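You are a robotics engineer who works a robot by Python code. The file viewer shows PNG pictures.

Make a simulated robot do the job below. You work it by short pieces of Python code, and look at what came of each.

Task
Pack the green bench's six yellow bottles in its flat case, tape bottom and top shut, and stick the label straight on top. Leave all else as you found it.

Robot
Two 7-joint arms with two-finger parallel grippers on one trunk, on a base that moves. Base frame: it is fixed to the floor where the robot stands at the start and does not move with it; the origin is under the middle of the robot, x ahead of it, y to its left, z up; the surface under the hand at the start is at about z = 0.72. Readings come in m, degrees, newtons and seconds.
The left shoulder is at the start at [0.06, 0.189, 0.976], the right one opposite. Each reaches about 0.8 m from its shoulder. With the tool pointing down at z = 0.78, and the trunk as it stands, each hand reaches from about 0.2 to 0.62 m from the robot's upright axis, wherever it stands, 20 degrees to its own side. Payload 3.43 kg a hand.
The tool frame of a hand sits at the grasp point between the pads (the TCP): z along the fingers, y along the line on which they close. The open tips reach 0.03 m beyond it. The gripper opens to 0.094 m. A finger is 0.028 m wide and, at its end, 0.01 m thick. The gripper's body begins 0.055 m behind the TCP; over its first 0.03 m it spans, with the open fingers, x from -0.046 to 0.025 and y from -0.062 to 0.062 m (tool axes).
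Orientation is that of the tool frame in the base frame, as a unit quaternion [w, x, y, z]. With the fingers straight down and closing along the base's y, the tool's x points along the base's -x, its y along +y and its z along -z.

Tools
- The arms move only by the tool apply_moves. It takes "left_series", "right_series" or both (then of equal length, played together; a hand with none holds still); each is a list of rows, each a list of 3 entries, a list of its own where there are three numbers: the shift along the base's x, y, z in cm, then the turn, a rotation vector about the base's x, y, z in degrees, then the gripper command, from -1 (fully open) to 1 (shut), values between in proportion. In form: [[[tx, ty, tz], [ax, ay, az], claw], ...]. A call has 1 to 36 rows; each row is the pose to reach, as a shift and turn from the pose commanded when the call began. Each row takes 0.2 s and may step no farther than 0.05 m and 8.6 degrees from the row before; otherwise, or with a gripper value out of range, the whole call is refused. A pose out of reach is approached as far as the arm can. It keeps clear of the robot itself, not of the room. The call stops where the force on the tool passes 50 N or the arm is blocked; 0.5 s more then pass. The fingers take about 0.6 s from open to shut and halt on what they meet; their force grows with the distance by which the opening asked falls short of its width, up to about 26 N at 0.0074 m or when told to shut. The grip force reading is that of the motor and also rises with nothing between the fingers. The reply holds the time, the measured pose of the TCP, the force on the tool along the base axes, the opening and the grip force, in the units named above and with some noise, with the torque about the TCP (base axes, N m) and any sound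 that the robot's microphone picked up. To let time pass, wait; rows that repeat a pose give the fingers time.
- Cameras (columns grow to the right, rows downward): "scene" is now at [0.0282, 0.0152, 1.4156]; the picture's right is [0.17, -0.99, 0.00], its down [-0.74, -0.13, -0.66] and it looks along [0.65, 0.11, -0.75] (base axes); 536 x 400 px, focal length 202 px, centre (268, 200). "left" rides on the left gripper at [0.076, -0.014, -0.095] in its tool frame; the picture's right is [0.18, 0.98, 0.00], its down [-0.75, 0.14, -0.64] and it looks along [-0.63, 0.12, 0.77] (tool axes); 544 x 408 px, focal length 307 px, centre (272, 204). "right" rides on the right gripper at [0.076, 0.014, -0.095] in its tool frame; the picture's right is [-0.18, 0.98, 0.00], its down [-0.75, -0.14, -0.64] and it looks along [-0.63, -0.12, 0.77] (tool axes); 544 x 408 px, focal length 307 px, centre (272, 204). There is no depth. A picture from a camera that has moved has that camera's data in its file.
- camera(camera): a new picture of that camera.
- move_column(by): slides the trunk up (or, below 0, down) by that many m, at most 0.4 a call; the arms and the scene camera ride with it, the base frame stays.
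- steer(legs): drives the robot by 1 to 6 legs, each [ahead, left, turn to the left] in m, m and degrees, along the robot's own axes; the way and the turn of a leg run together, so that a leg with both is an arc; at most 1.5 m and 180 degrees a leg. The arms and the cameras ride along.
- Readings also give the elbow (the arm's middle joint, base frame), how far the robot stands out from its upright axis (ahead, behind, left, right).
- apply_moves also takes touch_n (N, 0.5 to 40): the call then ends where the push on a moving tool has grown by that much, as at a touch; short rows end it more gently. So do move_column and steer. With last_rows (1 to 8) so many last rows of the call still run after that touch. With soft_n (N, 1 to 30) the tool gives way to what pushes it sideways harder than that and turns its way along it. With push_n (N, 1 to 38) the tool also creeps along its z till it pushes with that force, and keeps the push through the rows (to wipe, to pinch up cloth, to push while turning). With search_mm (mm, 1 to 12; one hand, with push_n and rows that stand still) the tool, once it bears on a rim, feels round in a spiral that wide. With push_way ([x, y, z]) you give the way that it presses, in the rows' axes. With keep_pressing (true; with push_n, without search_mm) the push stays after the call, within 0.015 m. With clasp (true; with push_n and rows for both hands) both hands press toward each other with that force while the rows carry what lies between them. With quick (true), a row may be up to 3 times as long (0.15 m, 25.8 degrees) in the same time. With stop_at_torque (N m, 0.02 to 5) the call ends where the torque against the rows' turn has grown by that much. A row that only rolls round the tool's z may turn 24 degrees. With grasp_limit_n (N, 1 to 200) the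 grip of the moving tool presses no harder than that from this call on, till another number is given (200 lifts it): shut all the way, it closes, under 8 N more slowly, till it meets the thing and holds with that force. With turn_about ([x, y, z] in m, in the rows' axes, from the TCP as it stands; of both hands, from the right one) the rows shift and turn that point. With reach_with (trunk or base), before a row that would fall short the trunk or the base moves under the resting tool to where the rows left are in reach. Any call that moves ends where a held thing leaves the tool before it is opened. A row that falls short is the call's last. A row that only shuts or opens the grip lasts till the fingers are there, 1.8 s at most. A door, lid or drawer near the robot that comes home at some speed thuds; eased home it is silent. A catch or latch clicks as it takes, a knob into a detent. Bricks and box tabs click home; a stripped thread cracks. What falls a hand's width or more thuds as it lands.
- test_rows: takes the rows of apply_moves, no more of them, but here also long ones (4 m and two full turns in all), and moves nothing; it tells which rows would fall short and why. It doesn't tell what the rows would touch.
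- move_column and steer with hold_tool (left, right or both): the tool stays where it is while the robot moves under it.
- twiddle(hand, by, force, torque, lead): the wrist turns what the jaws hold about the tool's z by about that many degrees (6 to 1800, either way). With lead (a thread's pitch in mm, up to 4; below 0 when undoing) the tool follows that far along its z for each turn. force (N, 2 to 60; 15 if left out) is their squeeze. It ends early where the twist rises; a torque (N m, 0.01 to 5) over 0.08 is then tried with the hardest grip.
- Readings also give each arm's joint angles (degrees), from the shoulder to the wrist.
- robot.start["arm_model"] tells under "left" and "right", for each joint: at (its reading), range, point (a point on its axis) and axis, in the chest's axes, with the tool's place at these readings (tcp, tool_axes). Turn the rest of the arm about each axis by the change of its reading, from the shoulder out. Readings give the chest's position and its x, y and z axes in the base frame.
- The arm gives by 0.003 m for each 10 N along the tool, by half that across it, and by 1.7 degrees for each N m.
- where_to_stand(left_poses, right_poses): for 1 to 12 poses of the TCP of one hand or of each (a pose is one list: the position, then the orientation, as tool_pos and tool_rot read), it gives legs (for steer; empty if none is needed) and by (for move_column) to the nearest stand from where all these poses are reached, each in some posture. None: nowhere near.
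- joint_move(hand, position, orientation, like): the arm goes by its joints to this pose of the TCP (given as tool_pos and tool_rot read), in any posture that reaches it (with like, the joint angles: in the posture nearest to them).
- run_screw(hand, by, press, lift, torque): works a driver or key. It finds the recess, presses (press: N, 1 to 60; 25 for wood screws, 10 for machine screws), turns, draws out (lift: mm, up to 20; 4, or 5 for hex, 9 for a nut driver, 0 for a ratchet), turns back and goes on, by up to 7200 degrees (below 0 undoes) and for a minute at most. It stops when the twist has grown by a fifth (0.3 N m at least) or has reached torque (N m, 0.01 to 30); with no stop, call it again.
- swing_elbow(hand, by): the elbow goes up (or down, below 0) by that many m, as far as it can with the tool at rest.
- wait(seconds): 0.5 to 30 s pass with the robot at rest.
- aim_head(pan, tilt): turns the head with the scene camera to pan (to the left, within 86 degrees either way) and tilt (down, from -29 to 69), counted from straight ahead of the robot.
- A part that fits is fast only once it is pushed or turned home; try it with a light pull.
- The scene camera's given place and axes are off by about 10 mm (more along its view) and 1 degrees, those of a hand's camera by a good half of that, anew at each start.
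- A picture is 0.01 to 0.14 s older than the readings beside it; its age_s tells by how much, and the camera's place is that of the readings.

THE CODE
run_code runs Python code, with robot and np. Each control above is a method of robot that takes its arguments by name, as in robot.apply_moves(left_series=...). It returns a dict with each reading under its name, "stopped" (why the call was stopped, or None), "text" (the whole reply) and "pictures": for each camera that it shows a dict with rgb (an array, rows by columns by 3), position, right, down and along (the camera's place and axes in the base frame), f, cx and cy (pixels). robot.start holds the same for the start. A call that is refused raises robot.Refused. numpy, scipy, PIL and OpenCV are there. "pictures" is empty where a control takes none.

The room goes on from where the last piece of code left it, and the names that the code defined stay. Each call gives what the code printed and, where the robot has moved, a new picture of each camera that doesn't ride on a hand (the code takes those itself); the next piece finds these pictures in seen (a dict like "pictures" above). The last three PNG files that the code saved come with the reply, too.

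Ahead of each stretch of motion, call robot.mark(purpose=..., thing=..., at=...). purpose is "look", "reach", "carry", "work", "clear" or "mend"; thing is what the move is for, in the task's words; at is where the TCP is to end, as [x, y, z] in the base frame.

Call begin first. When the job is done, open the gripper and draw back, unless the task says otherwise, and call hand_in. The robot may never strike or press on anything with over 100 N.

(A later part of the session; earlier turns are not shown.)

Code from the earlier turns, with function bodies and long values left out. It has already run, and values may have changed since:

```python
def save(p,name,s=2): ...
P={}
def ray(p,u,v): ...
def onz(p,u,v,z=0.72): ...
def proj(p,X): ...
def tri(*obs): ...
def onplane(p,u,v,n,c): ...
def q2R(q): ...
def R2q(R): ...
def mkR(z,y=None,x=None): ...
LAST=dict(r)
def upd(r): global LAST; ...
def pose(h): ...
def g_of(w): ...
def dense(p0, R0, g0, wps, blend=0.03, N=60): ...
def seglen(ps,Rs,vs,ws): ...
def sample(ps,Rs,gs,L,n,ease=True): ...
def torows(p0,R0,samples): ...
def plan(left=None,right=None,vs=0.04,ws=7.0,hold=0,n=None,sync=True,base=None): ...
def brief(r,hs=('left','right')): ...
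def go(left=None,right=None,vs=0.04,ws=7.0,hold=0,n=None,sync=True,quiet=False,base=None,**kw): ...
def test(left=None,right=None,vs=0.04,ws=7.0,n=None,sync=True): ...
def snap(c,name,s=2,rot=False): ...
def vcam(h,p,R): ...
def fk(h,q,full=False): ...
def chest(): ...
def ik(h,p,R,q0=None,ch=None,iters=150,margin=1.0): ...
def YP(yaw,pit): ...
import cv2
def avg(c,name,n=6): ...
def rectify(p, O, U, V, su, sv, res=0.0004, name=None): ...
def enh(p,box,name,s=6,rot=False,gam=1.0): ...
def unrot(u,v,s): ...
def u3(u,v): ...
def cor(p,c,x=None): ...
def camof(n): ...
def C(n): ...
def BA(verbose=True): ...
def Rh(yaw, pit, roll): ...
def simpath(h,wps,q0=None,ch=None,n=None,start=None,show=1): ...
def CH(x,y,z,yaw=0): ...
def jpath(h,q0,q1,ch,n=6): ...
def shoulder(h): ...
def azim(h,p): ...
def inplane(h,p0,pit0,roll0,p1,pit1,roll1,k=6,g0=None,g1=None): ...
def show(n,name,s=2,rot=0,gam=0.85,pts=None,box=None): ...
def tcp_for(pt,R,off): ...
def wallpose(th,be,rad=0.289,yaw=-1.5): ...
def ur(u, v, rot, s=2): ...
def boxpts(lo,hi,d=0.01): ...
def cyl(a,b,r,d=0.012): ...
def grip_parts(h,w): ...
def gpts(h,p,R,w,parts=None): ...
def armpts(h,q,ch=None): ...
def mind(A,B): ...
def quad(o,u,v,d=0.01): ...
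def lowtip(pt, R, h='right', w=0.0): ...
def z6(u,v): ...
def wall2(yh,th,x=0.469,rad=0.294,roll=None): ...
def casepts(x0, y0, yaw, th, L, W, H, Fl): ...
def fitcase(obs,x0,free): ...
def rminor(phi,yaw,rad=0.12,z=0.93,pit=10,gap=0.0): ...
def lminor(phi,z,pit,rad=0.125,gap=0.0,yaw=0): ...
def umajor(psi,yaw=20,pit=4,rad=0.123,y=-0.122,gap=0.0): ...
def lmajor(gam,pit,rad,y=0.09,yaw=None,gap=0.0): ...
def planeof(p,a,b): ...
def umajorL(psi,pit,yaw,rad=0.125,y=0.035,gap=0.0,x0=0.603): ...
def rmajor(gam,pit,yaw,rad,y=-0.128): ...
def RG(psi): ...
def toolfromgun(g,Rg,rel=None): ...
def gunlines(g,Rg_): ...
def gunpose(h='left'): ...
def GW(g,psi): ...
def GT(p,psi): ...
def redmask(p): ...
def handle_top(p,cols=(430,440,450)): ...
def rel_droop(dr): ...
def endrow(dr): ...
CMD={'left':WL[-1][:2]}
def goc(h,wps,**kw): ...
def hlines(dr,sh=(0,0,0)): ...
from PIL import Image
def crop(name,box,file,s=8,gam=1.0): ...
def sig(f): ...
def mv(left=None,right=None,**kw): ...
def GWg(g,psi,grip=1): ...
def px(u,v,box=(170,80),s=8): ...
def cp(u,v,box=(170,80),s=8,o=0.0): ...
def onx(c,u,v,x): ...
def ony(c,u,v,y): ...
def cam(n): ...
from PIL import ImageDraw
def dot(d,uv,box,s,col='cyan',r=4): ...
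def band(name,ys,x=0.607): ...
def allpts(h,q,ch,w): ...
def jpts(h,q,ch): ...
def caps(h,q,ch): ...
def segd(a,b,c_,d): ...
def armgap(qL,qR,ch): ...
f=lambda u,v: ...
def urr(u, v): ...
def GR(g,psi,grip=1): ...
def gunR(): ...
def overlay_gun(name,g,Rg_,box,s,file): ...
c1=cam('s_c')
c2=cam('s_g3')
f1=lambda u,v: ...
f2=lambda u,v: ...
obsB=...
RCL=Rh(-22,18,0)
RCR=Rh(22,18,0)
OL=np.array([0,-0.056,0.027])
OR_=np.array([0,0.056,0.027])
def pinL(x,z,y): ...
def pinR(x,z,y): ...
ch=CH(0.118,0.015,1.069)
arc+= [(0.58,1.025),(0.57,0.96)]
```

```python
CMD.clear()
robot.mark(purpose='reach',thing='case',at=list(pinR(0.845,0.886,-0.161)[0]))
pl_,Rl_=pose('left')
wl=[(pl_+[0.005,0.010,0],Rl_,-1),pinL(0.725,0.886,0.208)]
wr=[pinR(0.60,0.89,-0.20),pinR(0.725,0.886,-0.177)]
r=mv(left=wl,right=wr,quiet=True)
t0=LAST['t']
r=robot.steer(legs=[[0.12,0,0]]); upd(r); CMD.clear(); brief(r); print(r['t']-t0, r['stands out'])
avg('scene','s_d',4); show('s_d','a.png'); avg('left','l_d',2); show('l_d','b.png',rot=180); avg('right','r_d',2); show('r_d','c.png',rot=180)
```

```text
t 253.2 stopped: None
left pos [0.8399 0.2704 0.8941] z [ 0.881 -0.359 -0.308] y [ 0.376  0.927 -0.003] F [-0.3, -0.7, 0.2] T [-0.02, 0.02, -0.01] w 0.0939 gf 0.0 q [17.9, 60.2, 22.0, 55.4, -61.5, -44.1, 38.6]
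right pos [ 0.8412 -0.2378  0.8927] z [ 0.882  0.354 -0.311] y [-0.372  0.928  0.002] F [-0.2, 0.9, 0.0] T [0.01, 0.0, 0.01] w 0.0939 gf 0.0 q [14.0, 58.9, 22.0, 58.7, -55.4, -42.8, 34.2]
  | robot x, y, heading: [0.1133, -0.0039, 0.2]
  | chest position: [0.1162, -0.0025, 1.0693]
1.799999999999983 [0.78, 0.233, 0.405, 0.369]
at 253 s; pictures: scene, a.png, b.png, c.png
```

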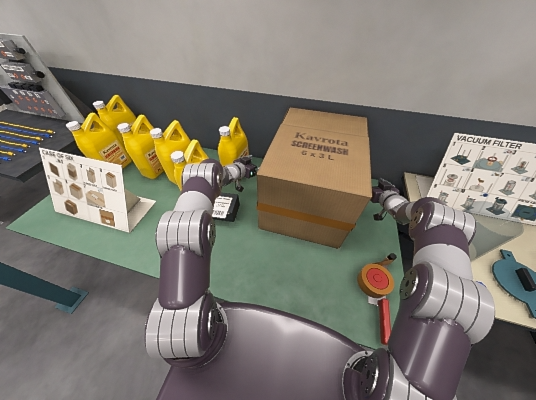

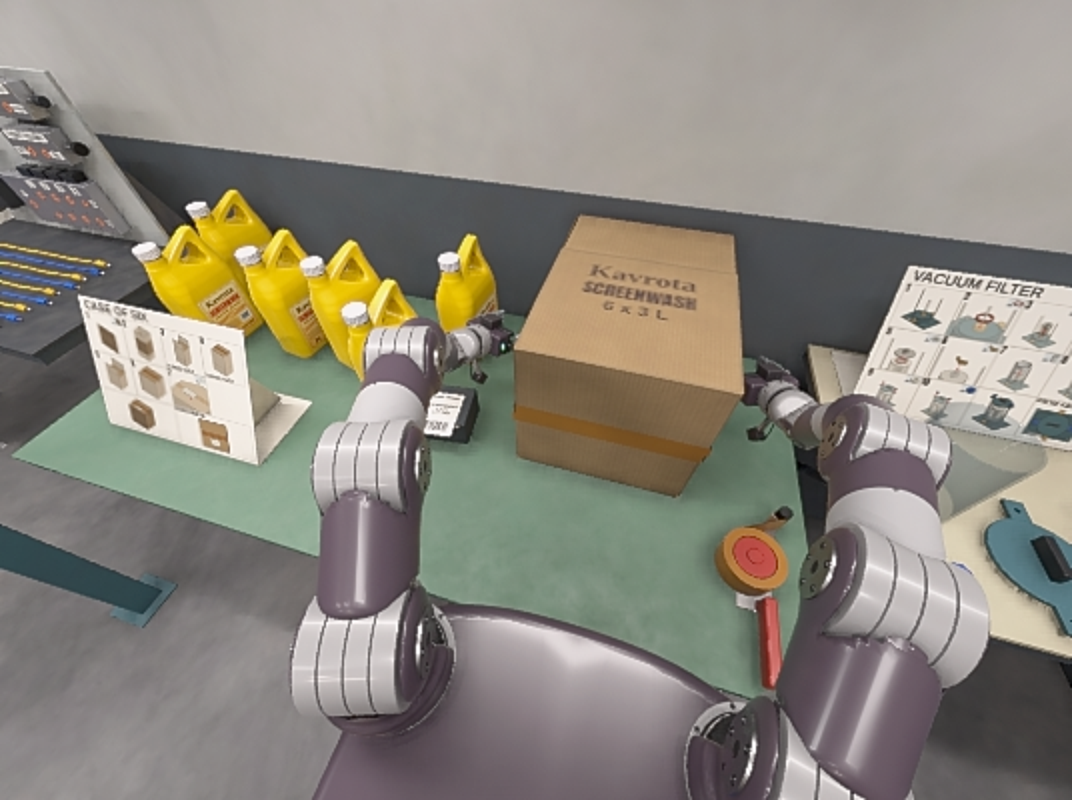

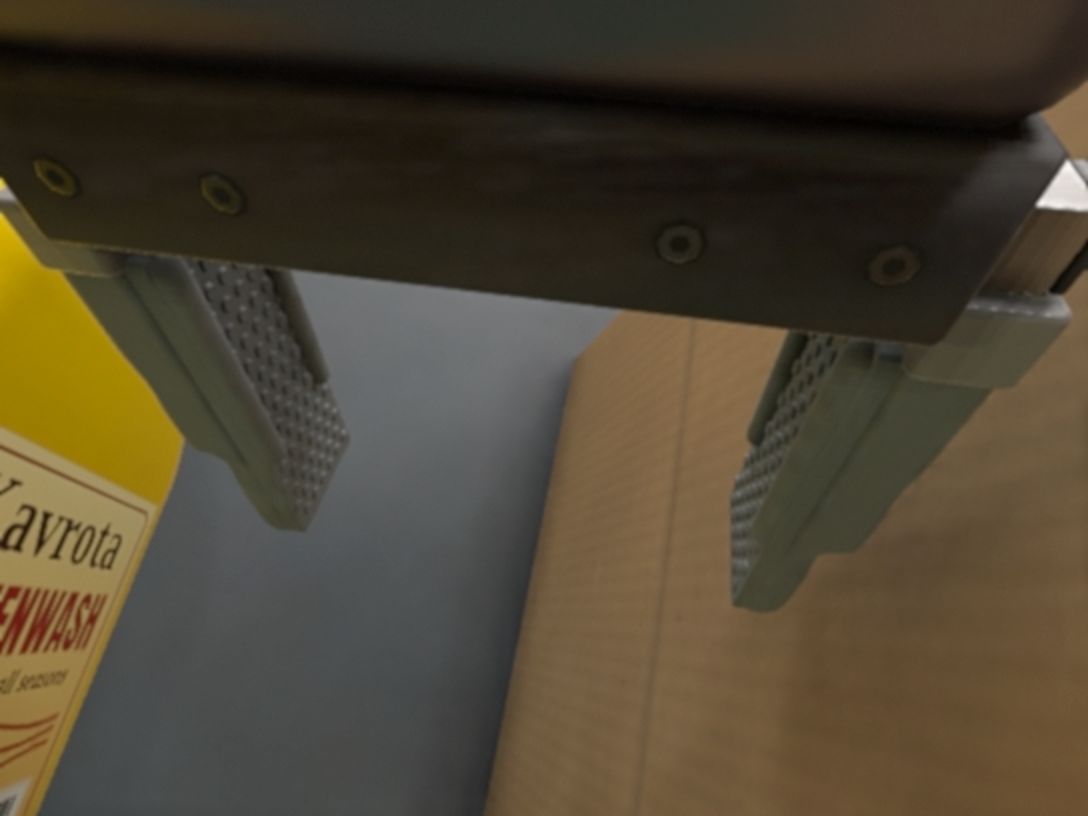

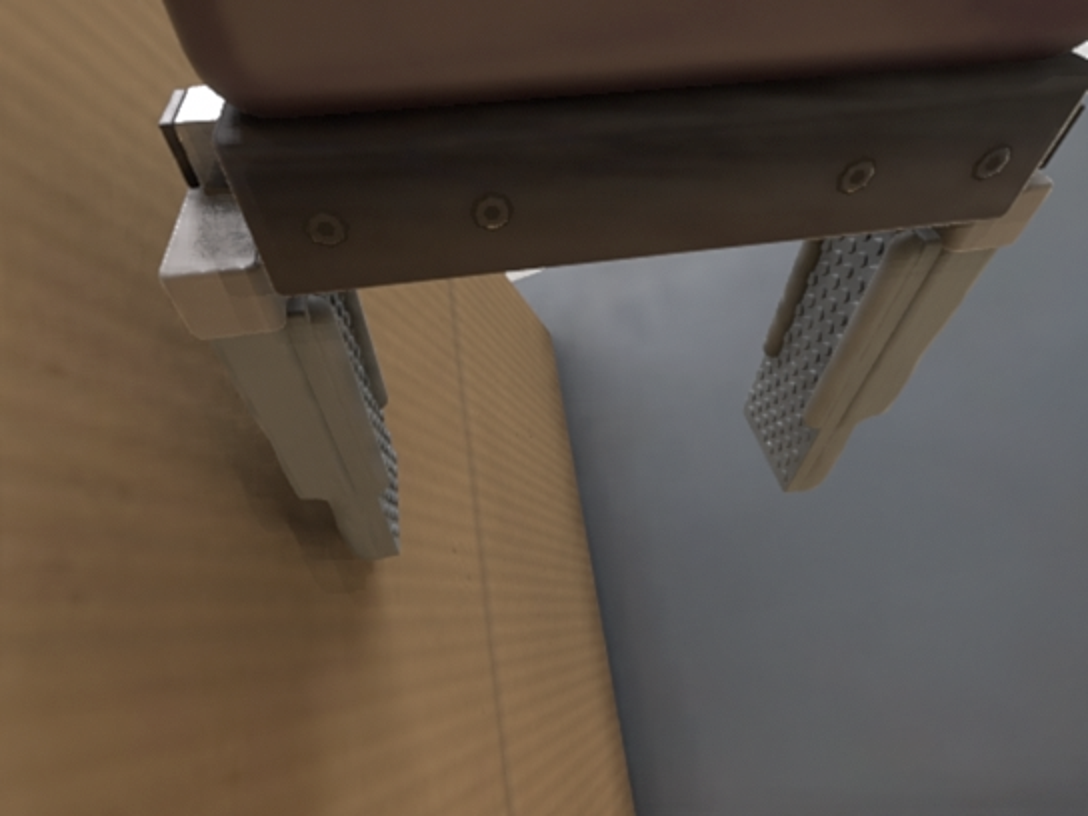

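```python
robot.mark(purpose='reach',thing='case',at=list(pinR(0.845,0.886,-0.165)[0]))
r=mv(left=[pinL(0.845,0.886,0.193)],right=[pinR(0.845,0.886,-0.171)],n=1,quiet=True)
rows=[[[0,0,0],[0,0,0],-1]]*5
mid=((pose('left')[0]-pose('right')[0])/2).tolist()
r=robot.apply_moves(left_series=rows,right_series=rows,clasp=True,push_n=12,turn_about=mid); upd(r); brief(r); CMD.clear()
```

```text
t 255.0 stopped: None
left pos [0.8429 0.2527 0.8926] z [ 0.884 -0.352 -0.307] y [ 0.369  0.929 -0.003] F [-0.1, 10.6, -0.2] T [-0.03, -0.01, 0.02] w 0.0919 gf 0.0 q [15.8, 59.1, 23.2, 56.0, -58.1, -43.1, 36.5]
right pos [ 0.8407 -0.2313  0.8942] z [ 0.884  0.348 -0.312] y [-0.366  0.931  0.002] F [0.9, -11.2, -0.7] T [-0.01, 0.02, -0.1] w 0.0922 gf 0.1 q [13.0, 58.0, 22.7, 59.2, -53.4, -42.2, 33.0]
  | left joints allow a turn about the tool's z of: [230.0, -140.0]
  | right joints allow a turn about the tool's z of: [140.0, -230.0]
  | robot x, y, heading: [0.1132, -0.0038, 0.2]
  | chest position: [0.1159, -0.0009, 1.0693]
at 255 s; pictures: scene
```

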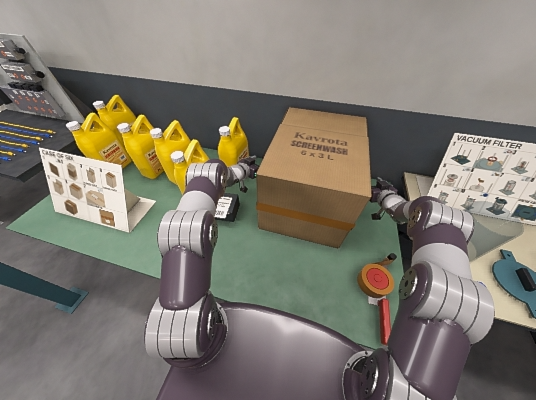

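```python
def clasp_path(pts,n,push=12,hold=0):
    pts=np.array(pts,float); d=np.r_[0,np.cumsum(np.linalg.norm(np.diff(pts,axis=0),axis=1))]
    s=np.linspace(0,1,n+1)[1:]; s=0.5*s+0.5*(3*s**2-2*s**3)
    rows=[[[float(np.interp(x*d[-1],d,pts[:,k])-pts[0,k])*100 for k in range(3)],[0,0,0],-1] for x in s]
    rows+=[rows[-1]]*hold
    mid=((pose('left')[0]-pose('right')[0])/2).tolist()
    r=robot.apply_moves(left_series=rows,right_series=rows,clasp=True,push_n=push,turn_about=mid); upd(r); brief(r); CMD.clear(); return r
def arcpt(th,ox=0.604,R_=0.291): a=np.radians(34.6+th); return [ox+R_*np.cos(a),0,0.7203+R_*np.sin(a)]
pts=[arcpt(0)]+[arcpt(t,0.598) for t in np.arange(3,36,2.0)]
robot.mark(purpose='carry',thing='case',at=[0.567,-0.223,0.968])
r=clasp_path(pts,9)
avg('scene','s_d',2); show('s_d','a.png')
```

```text
t 257.3 stopped: None
left pos [0.697  0.252  1.0008] z [ 0.884 -0.349 -0.313] y [0.367 0.93  0.002] F [0.7, 11.6, -2.7] T [0.1, 0.04, 0.12] w 0.0917 gf 0.2 q [21.6, 18.0, 37.7, 93.8, -55.8, -51.7, 26.0]
right pos [ 0.6975 -0.2311  1.0033] z [ 0.884  0.348 -0.312] y [-0.366  0.931  0.002] F [-1.2, -12.6, -1.5] T [-0.03, 0.07, -0.09] w 0.0916 gf 0.1 q [18.1, 17.7, 36.2, 97.0, -51.1, -51.1, 23.5]
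  | left joints allow a turn about the tool's z of: [220.0, -150.0]
  | right joints allow a turn about the tool's z of: [150.0, -220.0]
  | robot x, y, heading: [0.1132, -0.0039, 0.2]
  | chest position: [0.1139, -0.0015, 1.0687]
at 257 s; pictures: scene, a.png
```

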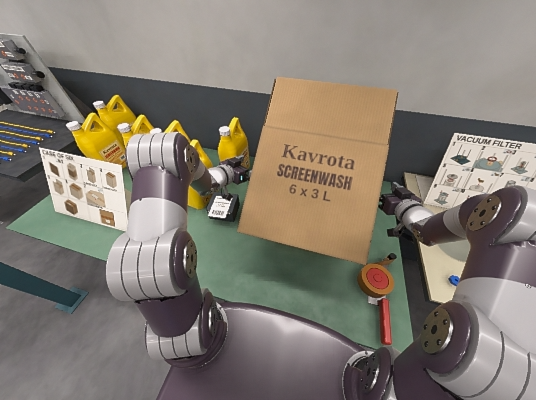

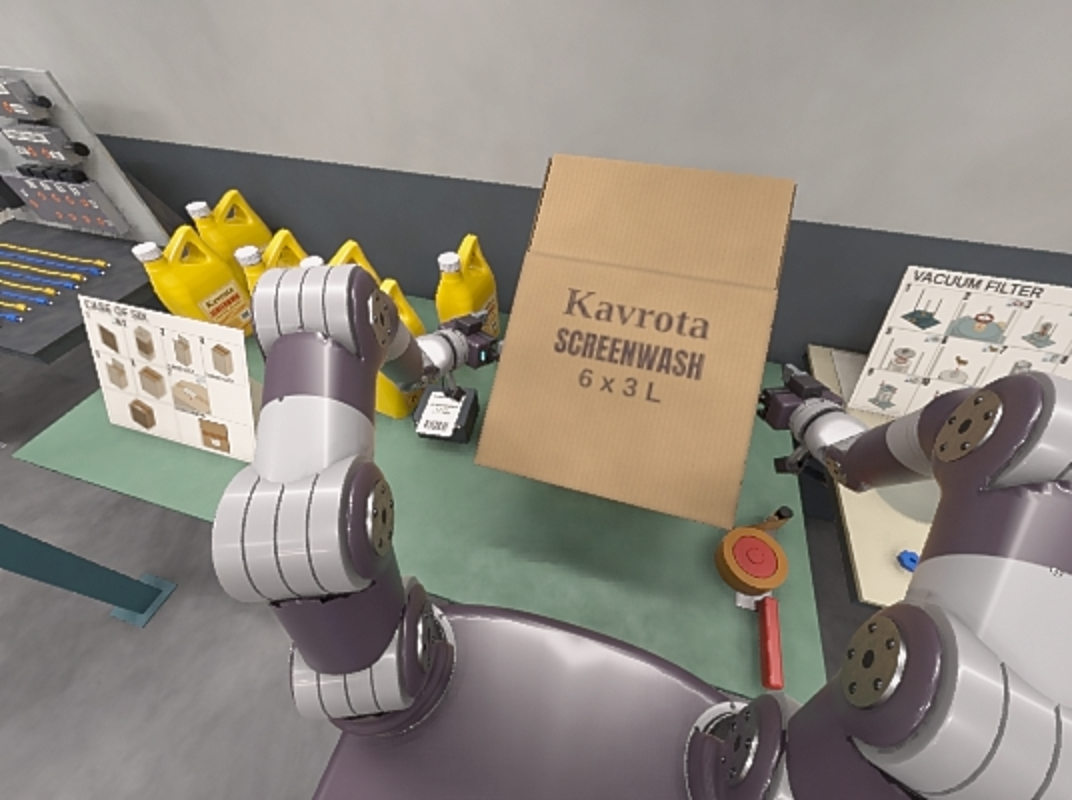

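```python
pts=[arcpt(t,0.598) for t in np.arange(35,56,4.0)]+[[0.585,0,1.016],[0.58,0,1.026]]
r=clasp_path(pts,9,hold=3)
avg('scene','s_d',2); show('s_d','a.png')
```

```text
t 259.9 stopped: None
left pos [0.5792 0.2524 1.0333] z [ 0.884 -0.347 -0.313] y [0.366 0.93  0.003] F [0.1, 12.2, -2.0] T [0.13, -0.04, 0.08] w 0.0918 gf 0.1 q [31.4, -2.9, 41.3, 117.2, -62.4, -58.7, 22.4]
right pos [ 0.5785 -0.2311  1.0336] z [ 0.884  0.349 -0.313] y [-0.367  0.93  -0.002] F [0.3, -11.9, -2.4] T [-0.1, -0.01, -0.11] w 0.0916 gf 0.1 q [26.5, -3.4, 39.9, 120.7, -56.7, -57.8, 19.8]
  | left joints allow a turn about the tool's z of: [200.0, -150.0]
  | right joints allow a turn about the tool's z of: [160.0, -200.0]
  | robot x, y, heading: [0.1132, -0.0039, 0.2]
  | chest position: [0.1151, -0.0013, 1.0675]
at 260 s; pictures: scene, a.png
```

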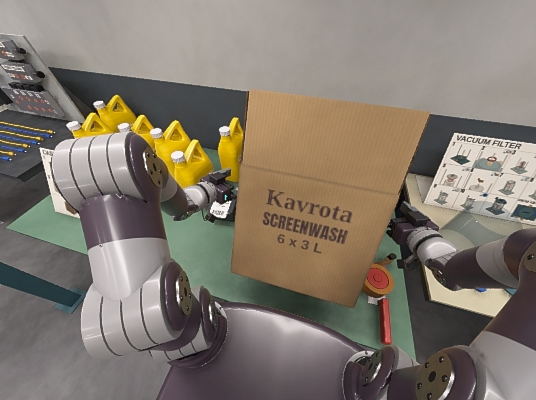

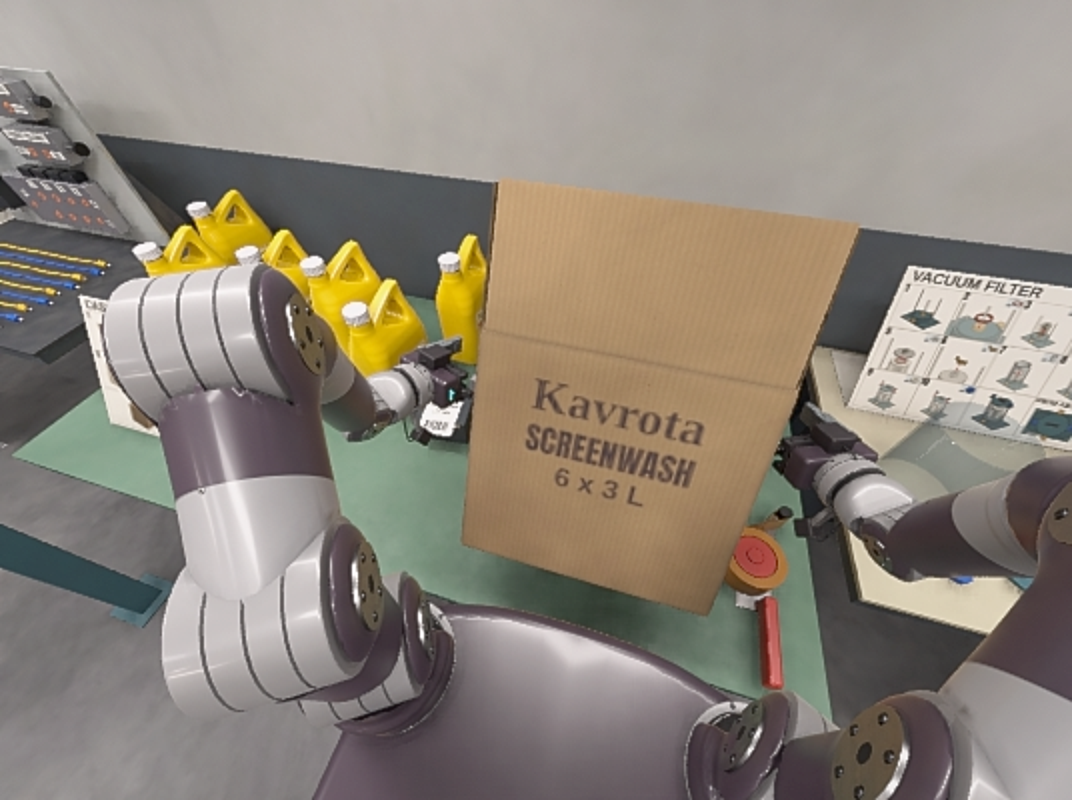

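```python
c=cam('s_d')
a=ony(c,463/2,545/2,0.187); b=ony(c,499/2,180/2,0.187); a2=ony(c,707/2,614/2,-0.166); b2=ony(c,858/2,226/2,-0.166)
print(a,b,a2,b2, np.degrees(np.arctan2(b[2]-a[2],b[0]-a[0])),np.degrees(np.arctan2(b2[2]-a2[2],b2[0]-a2[0])),np.linalg.norm(b2-a2))
print(LAST['text'])
```

```text
[0.3356 0.187  0.8913] [0.591  0.187  1.3156] [ 0.3343 -0.166   0.8998] [ 0.5702 -0.166   1.3211] 58.95146939436306 60.744209097415784 0.4828211436350586
t: 259.9
left_tool_pos: [0.5792, 0.2524, 1.0333]
left_tool_rot: [0.576, 0.152, 0.796, -0.108]
left_ft_force: [0.1, 12.2, -2.0]
left_mean force: [-0.4, 12.57, -2.69]
left_wrist_torque: [0.13, -0.04, 0.08]
left_gripper_width: 0.0918
left_gripper_force: 0.1
left_joint angles: [31.4, -2.9, 41.3, 117.2, -62.4, -58.7, 22.4]
left_elbow: [0.2739, 0.2479, 1.3301]
right_tool_pos: [0.5785, -0.2311, 1.0336]
right_tool_rot: [0.576, -0.152, 0.796, 0.109]
right_ft_force: [0.3, -11.9, -2.4]
right_mean force: [0.18, -12.07, -2.28]
right_wrist_torque: [-0.1, -0.01, -0.11]
right_gripper_width: 0.0916
right_gripper_force: 0.1
right_joint angles: [26.5, -3.4, 39.9, 120.7, -56.7, -57.8, 19.8]
right_elbow: [0.2744, -0.2403, 1.3345]
left joints allow a turn about the tool's z of: [200.0, -150.0]
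right joints allow a turn about the tool's z of: [160.0, -200.0]
trunk travel left (down, up): [-0.641, 0.349]
robot x, y, heading: [0.1132, -0.0039, 0.2]
stands out: [0.517, 0.234, 0.383, 0.358]
chest position: [0.1151, -0.0013, 1.0675]
chest axes: [[1.0, -0.0007, -0.0013], [0.0007, 1.0, -0.0001], [0.0013, 0.0001, 1.0]]
head pan, tilt: [15.1, 50.0]
at 260 s; pictures: none, as the robot has not moved
```

```python
OX=0.745
pts=[[0.58,0,1.026],[0.66,0,1.026],[0.712,0,1.021],[0.722,0,1.012]]+[arcpt(t,OX,0.2895) for t in np.arange(61,90.1,2.9)]
print(np.round(pts,3))
r=clasp_path(pts,16,hold=2)
avg('scene','s_d',2); show('s_d','a.png')
```

```text
[[0.58  0.    1.026]
 [0.66  0.    1.026]
 [0.712 0.    1.021]
 [0.722 0.    1.012]
 [0.717 0.    1.008]
 [0.702 0.    1.007]
 [0.688 0.    1.004]
 [0.673 0.    1.001]
 [0.659 0.    0.997]
 [0.646 0.    0.992]
 [0.632 0.    0.987]
 [0.619 0.    0.981]
 [0.606 0.    0.974]
 [0.593 0.    0.967]
 [0.581 0.    0.959]]
t 263.7 stopped: None
left pos [0.5803 0.2523 0.9661] z [ 0.884 -0.348 -0.312] y [0.368 0.93  0.005] F [0.7, 11.4, -2.8] T [0.14, -0.02, 0.11] w 0.092 gf 0.1 q [31.4, 7.0, 48.7, 112.0, -56.8, -64.9, 10.5]
right pos [ 0.5803 -0.2301  0.9689] z [ 0.885  0.352 -0.305] y [-0.37   0.929 -0.003] F [-0.3, -11.6, 0.2] T [-0.01, -0.01, -0.11] w 0.092 gf 0.0 q [26.6, 6.6, 47.7, 115.2, -51.4, -65.4, 8.3]
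  | left joints allow a turn about the tool's z of: [190.0, -170.0]
  | right joints allow a turn about the tool's z of: [170.0, -190.0]
  | robot x, y, heading: [0.1132, -0.0039, 0.2]
  | chest position: [0.1152, -0.0013, 1.0675]
at 264 s; pictures: scene, a.png
```

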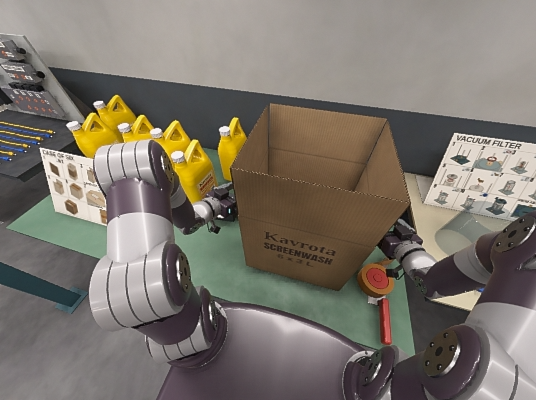

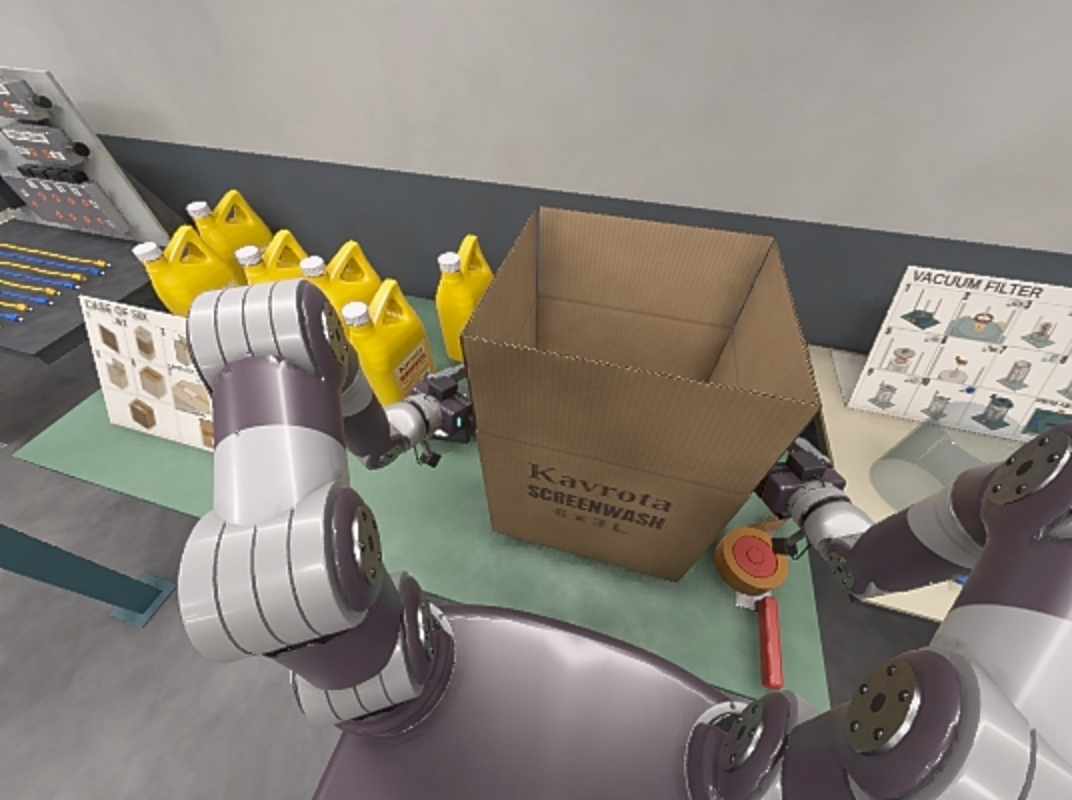

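```python
avg('scene','s_d',4); c=cam('s_d')
print(ony(c,492/2,530/2,0.187),ony(c,678/2,581/2,-0.166),ony(c,464/2,336/2,0.187),ony(c,819/2,406/2,-0.166),ony(c,540/2,208/2,0.187),ony(c,774/2,238/2,-0.166))
print(onz(c,492/2,530/2,0.7203),onz(c,678/2,581/2,0.7203),onz(c,464/2,336/2,1.206),onz(c,819/2,406/2,1.206),onz(c,540/2,208/2,1.206),onz(c,774/2,238/2,1.206))
print([l for l in LAST['text'].split('\n') if 'mean' in l])
```

```text
[0.4279 0.187  0.7331] [ 0.4266 -0.166   0.7387] [0.451 0.187 1.207] [ 0.4409 -0.166   1.2142] [0.7675 0.187  1.2083] [ 0.7884 -0.166   1.1986]
[0.4326 0.1898 0.7203] [ 0.4334 -0.1705  0.7203] [0.452  0.1876 1.206 ] [ 0.4494 -0.1713  1.206 ] [0.7723 0.1883 1.206 ] [ 0.7726 -0.1614  1.206 ]
['left_mean force: [-0.39, 11.79, -2.78]', 'right_mean force: [-0.61, -11.9, -0.65]']
at 264 s; pictures: none, as the robot has not moved
```

```python
r=clasp_path([[0,0,0],[-0.009,0,-0.008]],3,hold=2)
print([l for l in LAST['text'].split('\n') if 'mean' in l])
pl_,Rl_=pose('left'); pr_,Rr_=pose('right')
robot.mark(purpose='clear',thing='case',at=list(pr_+[0,-0.03,0]))
r=mv(left=[(pl_+[0,0.03,0.0],Rl_,-1)],right=[(pr_+[0,-0.03,0],Rr_,-1)],vs=0.015)
avg('scene','s_e',8); show('s_e','a.png')
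```

```text
t 265.0 stopped: None
left pos [0.5717 0.2516 0.9594] z [ 0.889 -0.347 -0.3  ] y [ 0.362  0.932 -0.008] F [2.6, 11.8, 4.9] T [-0.38, -0.04, 0.25] w 0.0918 gf 0.1 q [32.2, 7.3, 50.1, 112.5, -56.6, -66.8, 9.2]
right pos [ 0.5732 -0.2307  0.9632] z [ 0.89   0.35  -0.294] y [-0.362  0.932  0.011] F [3.9, -11.1, 10.2] T [0.69, -0.06, -0.32] w 0.0915 gf 0.0 q [27.5, 6.9, 49.2, 115.7, -51.2, -67.7, 7.3]
  | left joints allow a turn about the tool's z of: [190.0, -170.0]
  | right joints allow a turn about the tool's z of: [170.0, -190.0]
  | robot x, y, heading: [0.1133, -0.0038, 0.2]
  | chest position: [0.1147, -0.0009, 1.0677]
['left_mean force: [2.08, 11.74, 5.43]', 'right_mean force: [3.52, -10.33, 9.28]']
t 265.8 stopped: None
left pos [0.5697 0.2778 0.9585] z [ 0.881 -0.36  -0.308] y [ 0.378  0.926 -0.002] F [-0.4, 0.1, -0.5] T [-0.01, 0.01, 0.01] w 0.094 gf 0.0 q [37.3, 9.7, 48.2, 110.0, -63.4, -66.2, 11.4]
right pos [ 0.5705 -0.2572  0.9593] z [ 0.88   0.362 -0.309] y [-0.38   0.925 -0.   ] F [1.2, 0.4, 0.7] T [0.03, 0.03, 0.01] w 0.0941 gf 0.0 q [33.1, 9.3, 47.6, 113.3, -58.3, -66.8, 8.6]
  | left joints allow a turn about the tool's z of: [200.0, -170.0]
  | right joints allow a turn about the tool's z of: [170.0, -190.0]
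  | robot x, y, heading: [0.1132, -0.0039, 0.2]
  | chest position: [0.1148, -0.0013, 1.0674]
at 266 s; pictures: scene, a.png
```

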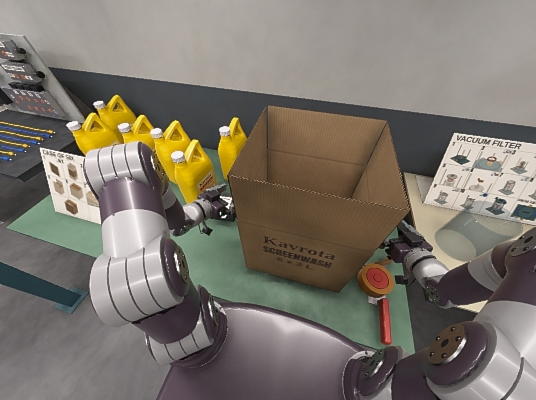

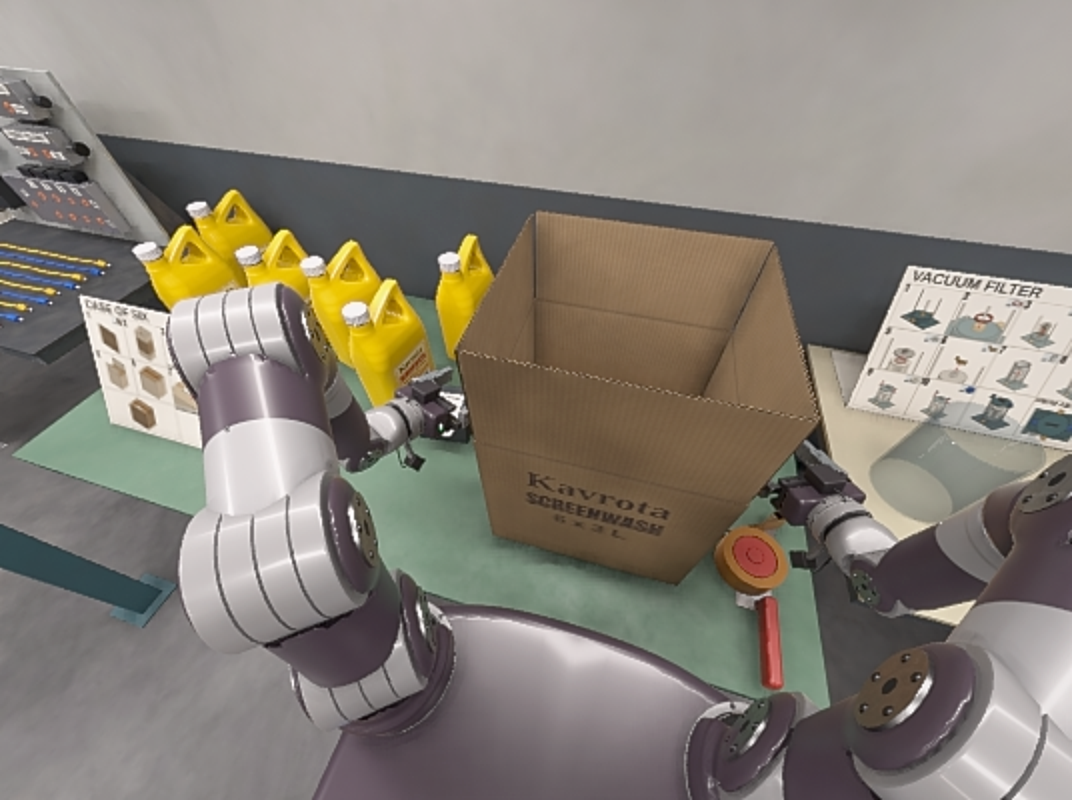

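```python
c=cam('s_e')
print(onz(c,495/2,535/2,0.7203),onz(c,679/2,584/2,0.7203),onz(c,458/2,350/2,1.206),onz(c,816/2,421/2,1.206),onz(c,537/2,212/2,1.206),onz(c,774/2,241/2,1.206))
cand=[]
for k in P:
    if k[0] not in 'lr' or k in('lT','rT'): continue
    im=P[k]['rgb'].astype(int); m=(im[...,0]>150)&(im[...,1]>120)&(im[...,2]<50)
    cand.append((int(m.sum()),k))
cand.sort(reverse=True); print(cand[:12])
I=Image.new('RGB',(544*3,408*2))
for i,(n_,k) in enumerate(cand[:6]):
    J=Image.fromarray(np.clip(P[k]['rgb'],0,255).astype(np.uint8)); ImageDraw.Draw(J).text((5,5),k,fill='red'); I.paste(J,((i%3)*544,(i//3)*408))
I.save('a.png')
```

```text
[0.4244 0.1807 0.7203] [ 0.4284 -0.1725  0.7203] [0.429  0.1852 1.206 ] [ 0.4291 -0.1658  1.206 ] [0.7576 0.1892 1.206 ] [ 0.7634 -0.1607  1.206 ]
[(13435, 'l39'), (12902, 'l_a'), (11121, 'l_b'), (9009, 'l41'), (8794, 'l42'), (8126, 'l38'), (6623, 'l37'), (6397, 'l35'), (4788, 'l36'), (4528, 'l44'), (4488, 'l43'), (3809, 'l2')]
at 266 s; pictures: a.png
```

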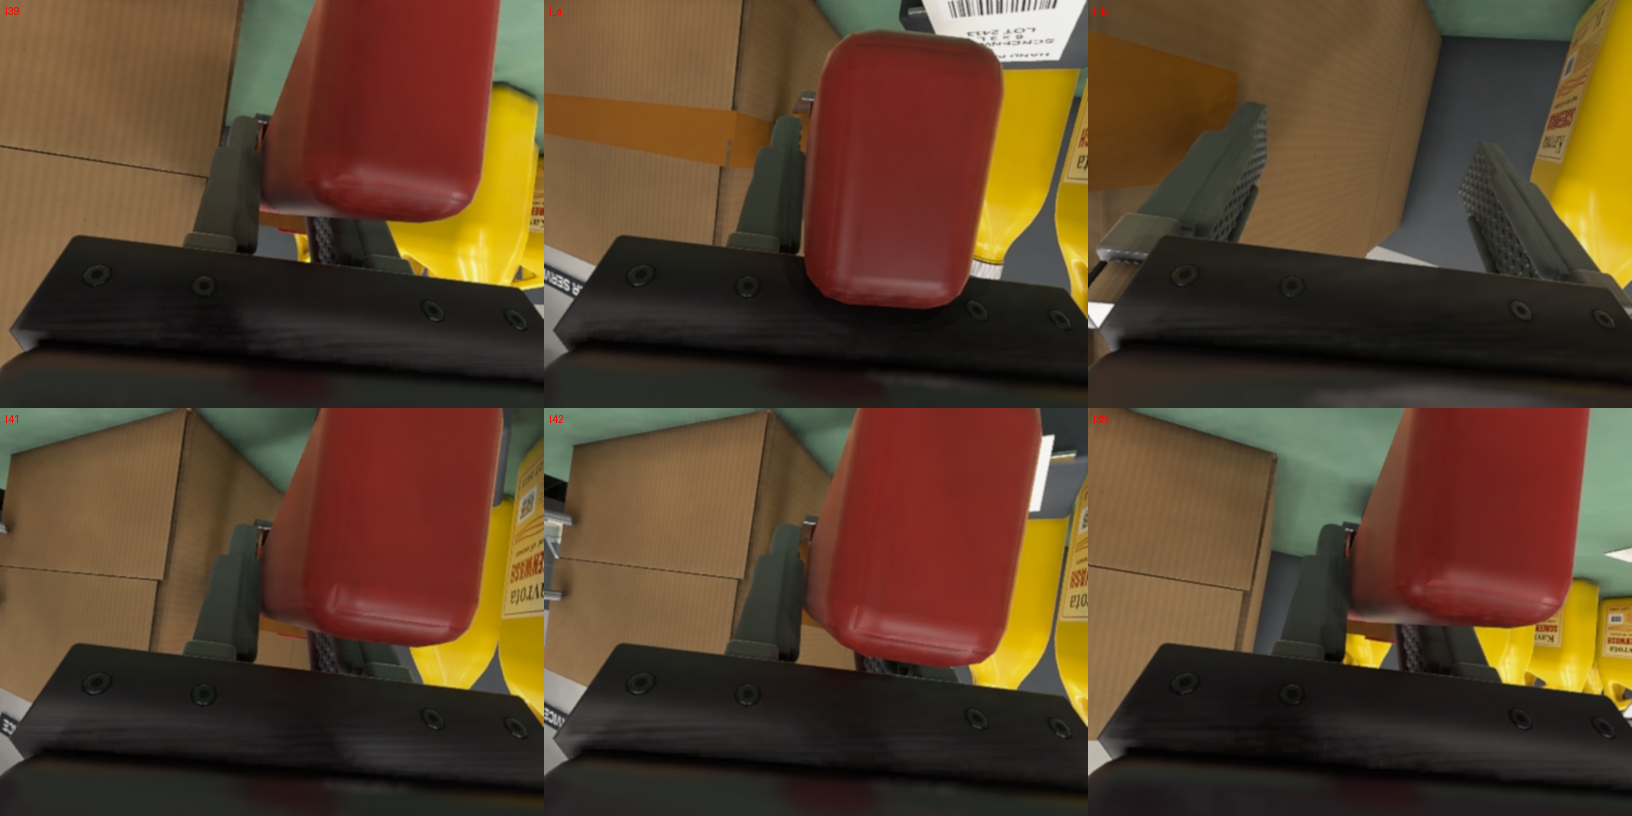

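```python
def rect(name,O,U,V,ur_,vr_,res=0.0005):
    c=cam(name); im=np.clip(P[name]['rgb'],0,255).astype(np.uint8)
    us=np.arange(ur_[0],ur_[1],res); vs=np.arange(vr_[1],vr_[0],-res)
    X=np.array(O)[None,None]+us[None,:,None]*np.array(U)[None,None]+vs[:,None,None]*np.array(V)[None,None]
    D=X-c['position']; zz=D@c['along']
    mu=(c['cx']+c['f']*(D@c['right'])/zz-0.5).astype(np.float32); mv_=(c['cy']+c['f']*(D@c['down'])/zz-0.5).astype(np.float32)
    mu[zz<=0]=-1
    return cv2.remap(im,mu,mv_,cv2.INTER_CUBIC)
def grid(img,ur_,vr_,res,step=0.02,col=(0,255,255)):
    I=Image.fromarray(img); d=ImageDraw.Draw(I)
    for u in np.arange(np.ceil(ur_[0]/step)*step,ur_[1],step):
        x=(u-ur_[0])/res; d.text((x-8,2),'%d'%round(u*1000),fill=col)
        for v in np.arange(np.ceil(vr_[0]/step)*step,vr_[1],step):
            y=(vr_[1]-v)/res; d.line([x-2,y,x+2,y],fill=col); d.line([x,y-2,x,y+2],fill=col)
    for v in np.arange(np.ceil(vr_[0]/step)*step,vr_[1],step): d.text((2,(vr_[1]-v)/res-5),'%d'%round(v*1000),fill=col)
    return I
BOT={'A':((0.668,0.527),-9),'B':((0.89,0.429),-7),'C':((0.789,0.709),-18),'D':((0.79,0.88),-5),'E':((0.738,1.111),2),'F':((0.942,1.164),-7)}
ims=[]
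for nm,k in (('l35','A'),('l35','C'),('s_e','C')):
    (x,y),a=BOT[k]; U=[np.cos(np.radians(a)),np.sin(np.radians(a)),0]
    ims.append(grid(rect(nm,[x,y,0.7203],U,[0,0,1],(-0.06,0.17),(-0.02,0.33)),(-0.06,0.17),(-0.02,0.33),0.0005))
I=Image.new('RGB',(460*3,700))
for i,J in enumerate(ims): I.paste(J,(460*i,0))
I.save('a.png'); show('l35','b.png',rot=180); show('l2','c.png',rot=0)
```

```text
at 266 s; pictures: a.png, b.png, c.png
```

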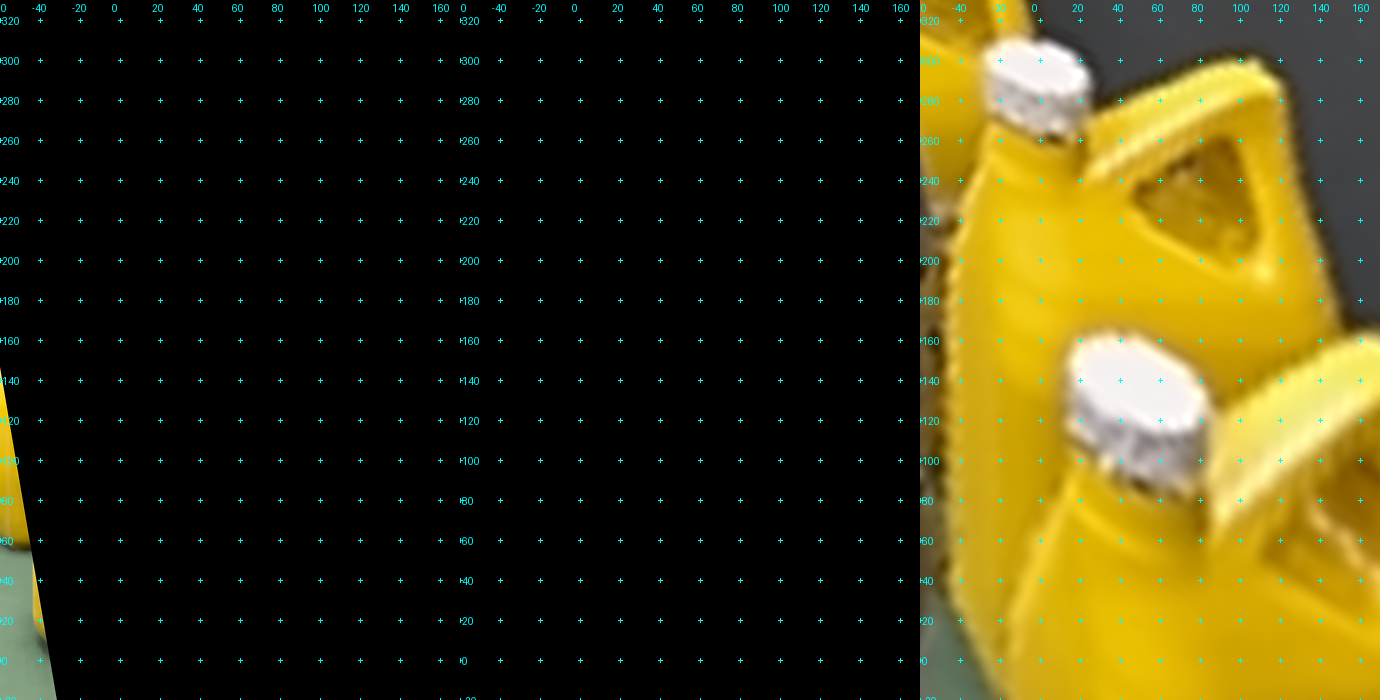

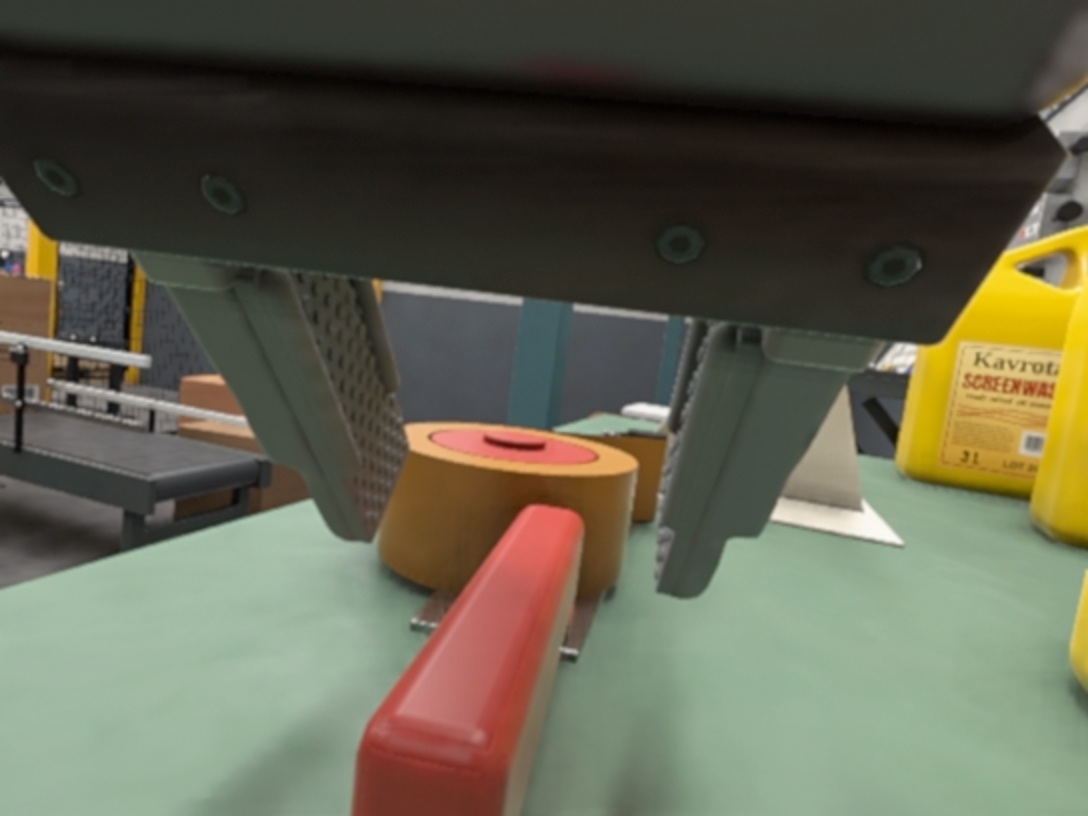

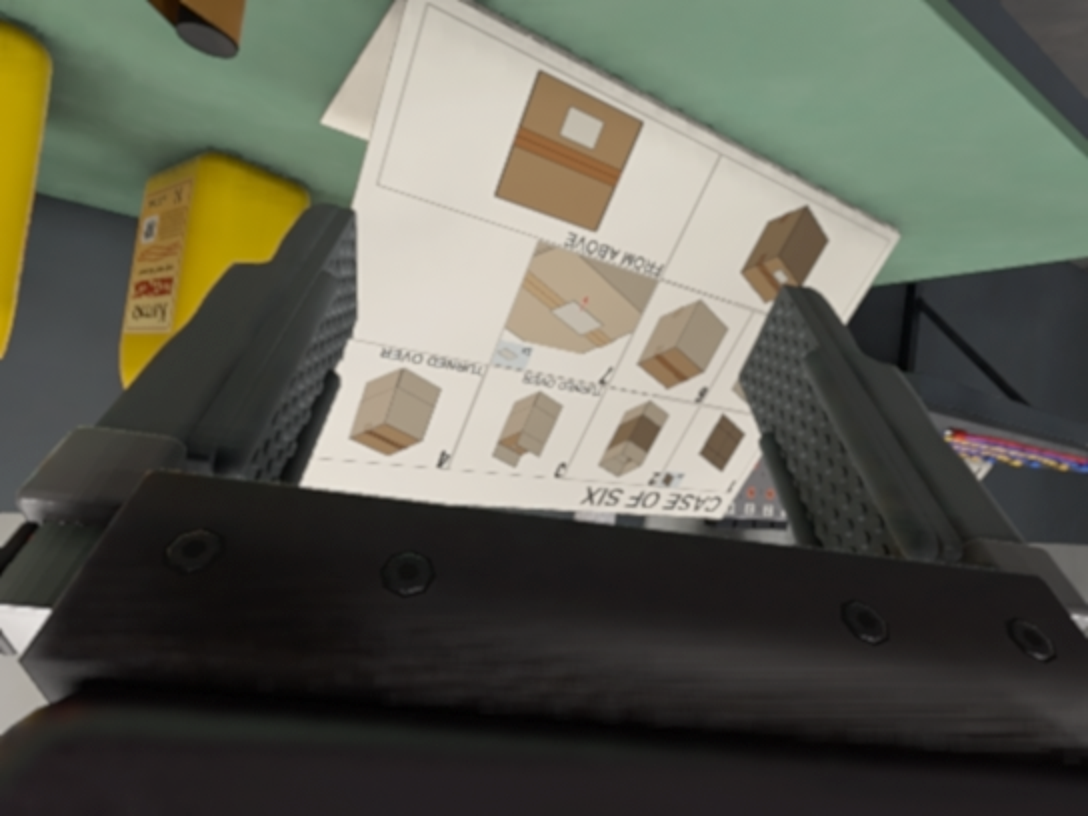

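```python
c=cam('s_e')
print('crease',ony(c,476/2,443/2,0.187),ony(c,748/2,507/2,-0.166),ony(c,535/2,298/2,0.184),ony(c,727/2,331/2,-0.163))
CZ=1.416
ch=CH(0.115,-0.001,CZ)
qv=np.array([0,30,30,70,0,30,0.])
def chk(h,p,R,ch,q0=qv):
    res=ik(h,np.array(p,float),R,q0,ch); return np.round(res[0]).astype(int).tolist(),round(float(res[1]),4),round(float(res[2]),1)
for p in ([0.62,0.23,1.25],[0.62,0.37,1.07],[0.62,0.28,0.95]): print(p,chk('left',p,Rh(0,82,0),ch))
for bx in (0.115,0.17,0.22):
    ch=CH(bx,-0.189+0.01,CZ)
    for p in ([0.675,0.01,1.36],[0.675,0.01,1.31],[0.675,0.01,1.0],[0.515,0.01,1.36],[0.515,0.01,1.0]):
        print(bx,p,[chk('left',p,Rh(0,pt,0),ch) for pt in (75,82)])
```

```text
crease [0.4316 0.187  1.0272] [ 0.4195 -0.166   1.0495] [0.7273 0.184  1.067 ] [ 0.7946 -0.163   1.0158]
[0.62, 0.23, 1.25] ([6, 21, 34, 81, 1, 35, -7], 0.0002, 0.0)
[0.62, 0.37, 1.07] ([24, 52, 35, 61, 8, 24, -31], 0.0, 0.0)
[0.62, 0.28, 0.95] ([12, 71, 36, 51, 7, 15, -19], 0.0001, 0.0)
0.115 [0.675, 0.01, 1.36] [([0, 21, 24, 73, 0, 47, 0], 0.0, 0.0), ([0, 42, -12, 88, 0, 54, 0], 0.0012, 0.5)]
0.115 [0.675, 0.01, 1.31] [([0, 23, 28, 74, 0, 40, 0], 0.0001, 0.0), ([0, 29, 24, 69, 0, 51, 0], 0.0, 0.0)]
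0.115 [0.675, 0.01, 1.0] [([0, 65, 35, 53, 0, 12, 0], 0.0, 0.0), ([0, 69, 30, 49, 0, 24, 0], 0.0, 0.0)]
0.115 [0.515, 0.01, 1.36] [([0, -13, 35, 107, 0, 35, 0], 0.0, 0.0), ([0, -8, 33, 103, 0, 44, 0], 0.0, 0.0)]
0.115 [0.515, 0.01, 1.0] [([0, 43, 58, 80, 0, -16, 0], 0.0, 0.0), ([0, 45, 54, 78, 0, -5, 0], 0.0, 0.0)]
0.17 [0.675, 0.01, 1.36] [([0, 8, 30, 86, 0, 42, 0], 0.0001, 0.0), ([0, 14, 26, 80, 0, 52, 0], 0.0, 0.0)]
0.17 [0.675, 0.01, 1.31] [([0, 11, 34, 87, 0, 34, 0], 0.0, 0.0), ([0, 16, 30, 82, 0, 44, 0], 0.0, 0.0)]
0.17 [0.675, 0.01, 1.0] [([0, 55, 44, 64, 0, 2, 0], 0.0, 0.0), ([0, 59, 39, 61, 0, 13, 0], 0.0001, 0.0)]
0.17 [0.515, 0.01, 1.36] [([0, -17, 26, 124, 0, 31, 0], 0.0, 0.0), ([0, -17, 32, 115, 0, 42, 0], 0.0002, 0.0)]
0.17 [0.515, 0.01, 1.0] [([0, 38, 65, 86, 0, -25, 0], 0.0001, 0.0), ([0, 40, 61, 85, 0, -14, 0], 0.0002, 0.0)]
0.22 [0.675, 0.01, 1.36] [([0, -2, 33, 96, 0, 38, 0], 0.0, 0.0), ([0, 3, 30, 91, 0, 47, 0], 0.0, 0.0)]
0.22 [0.675, 0.01, 1.31] [([0, 1, 37, 97, 0, 29, 0], 0.0, 0.0), ([0, 6, 34, 93, 0, 39, 0], 0.0001, 0.0)]
0.22 [0.675, 0.01, 1.0] [([0, 49, 51, 73, 0, -7, 0], 0.0, 0.0), ([0, 51, 47, 70, 0, 4, 0], 0.0001, 0.0)]
0.22 [0.515, 0.01, 1.36] [([0, -17, 11, 142, 0, 29, 0], 0.0, 0.0), ([0, -17, 17, 134, 0, 38, 0], 0.0, 0.0)]
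0.22 [0.515, 0.01, 1.0] [([0, 35, 72, 91, 0, -33, 0], 0.0, 0.0), ([0, 36, 68, 91, 0, -22, 0], 0.0001, 0.0)]
at 266 s; pictures: none, as the robot has not moved
```

```python
ch=CH(0.115,-0.189+0.01,CZ)
for z in (1.47,1.49):
  for r_ in (0.24,0.28,0.32,0.36,0.40):
    out=None
    for pt in np.arange(90,59,-2):
        o=chk('left',[0.174+r_,0.01,z],Rh(0,pt,0),ch,np.array([0,0,10,90,0,50,0.]))
        if o[1]<0.0005 and o[2]<0.2: out=(pt,o[0]); break
    print(z,r_,out)
```

```text
1.47 0.24 (np.int64(74), [0, -17, -8, 135, 0, 54, 0])
1.47 0.28 (np.int64(74), [0, -17, 6, 121, 0, 53, 0])
1.47 0.32 (np.int64(76), [0, 1, -12, 123, 0, 54, 0])
1.47 0.36 (np.int64(74), [0, -6, 14, 102, 0, 54, 0])
1.47 0.4 (np.int64(74), [0, 8, -1, 103, 0, 54, 0])
1.49 0.24 (np.int64(68), [0, -17, -17, 140, 0, 52, 0])
1.49 0.28 (np.int64(70), [0, -17, 0, 124, 0, 53, 0])
1.49 0.32 (np.int64(72), [0, -9, 1, 116, 0, 54, 0])
1.49 0.36 (np.int64(72), [0, 0, -2, 110, 0, 54, 0])
1.49 0.4 (np.int64(70), [0, -1, 12, 95, 0, 54, 0])
at 266 s; pictures: none, as the robot has not moved
```

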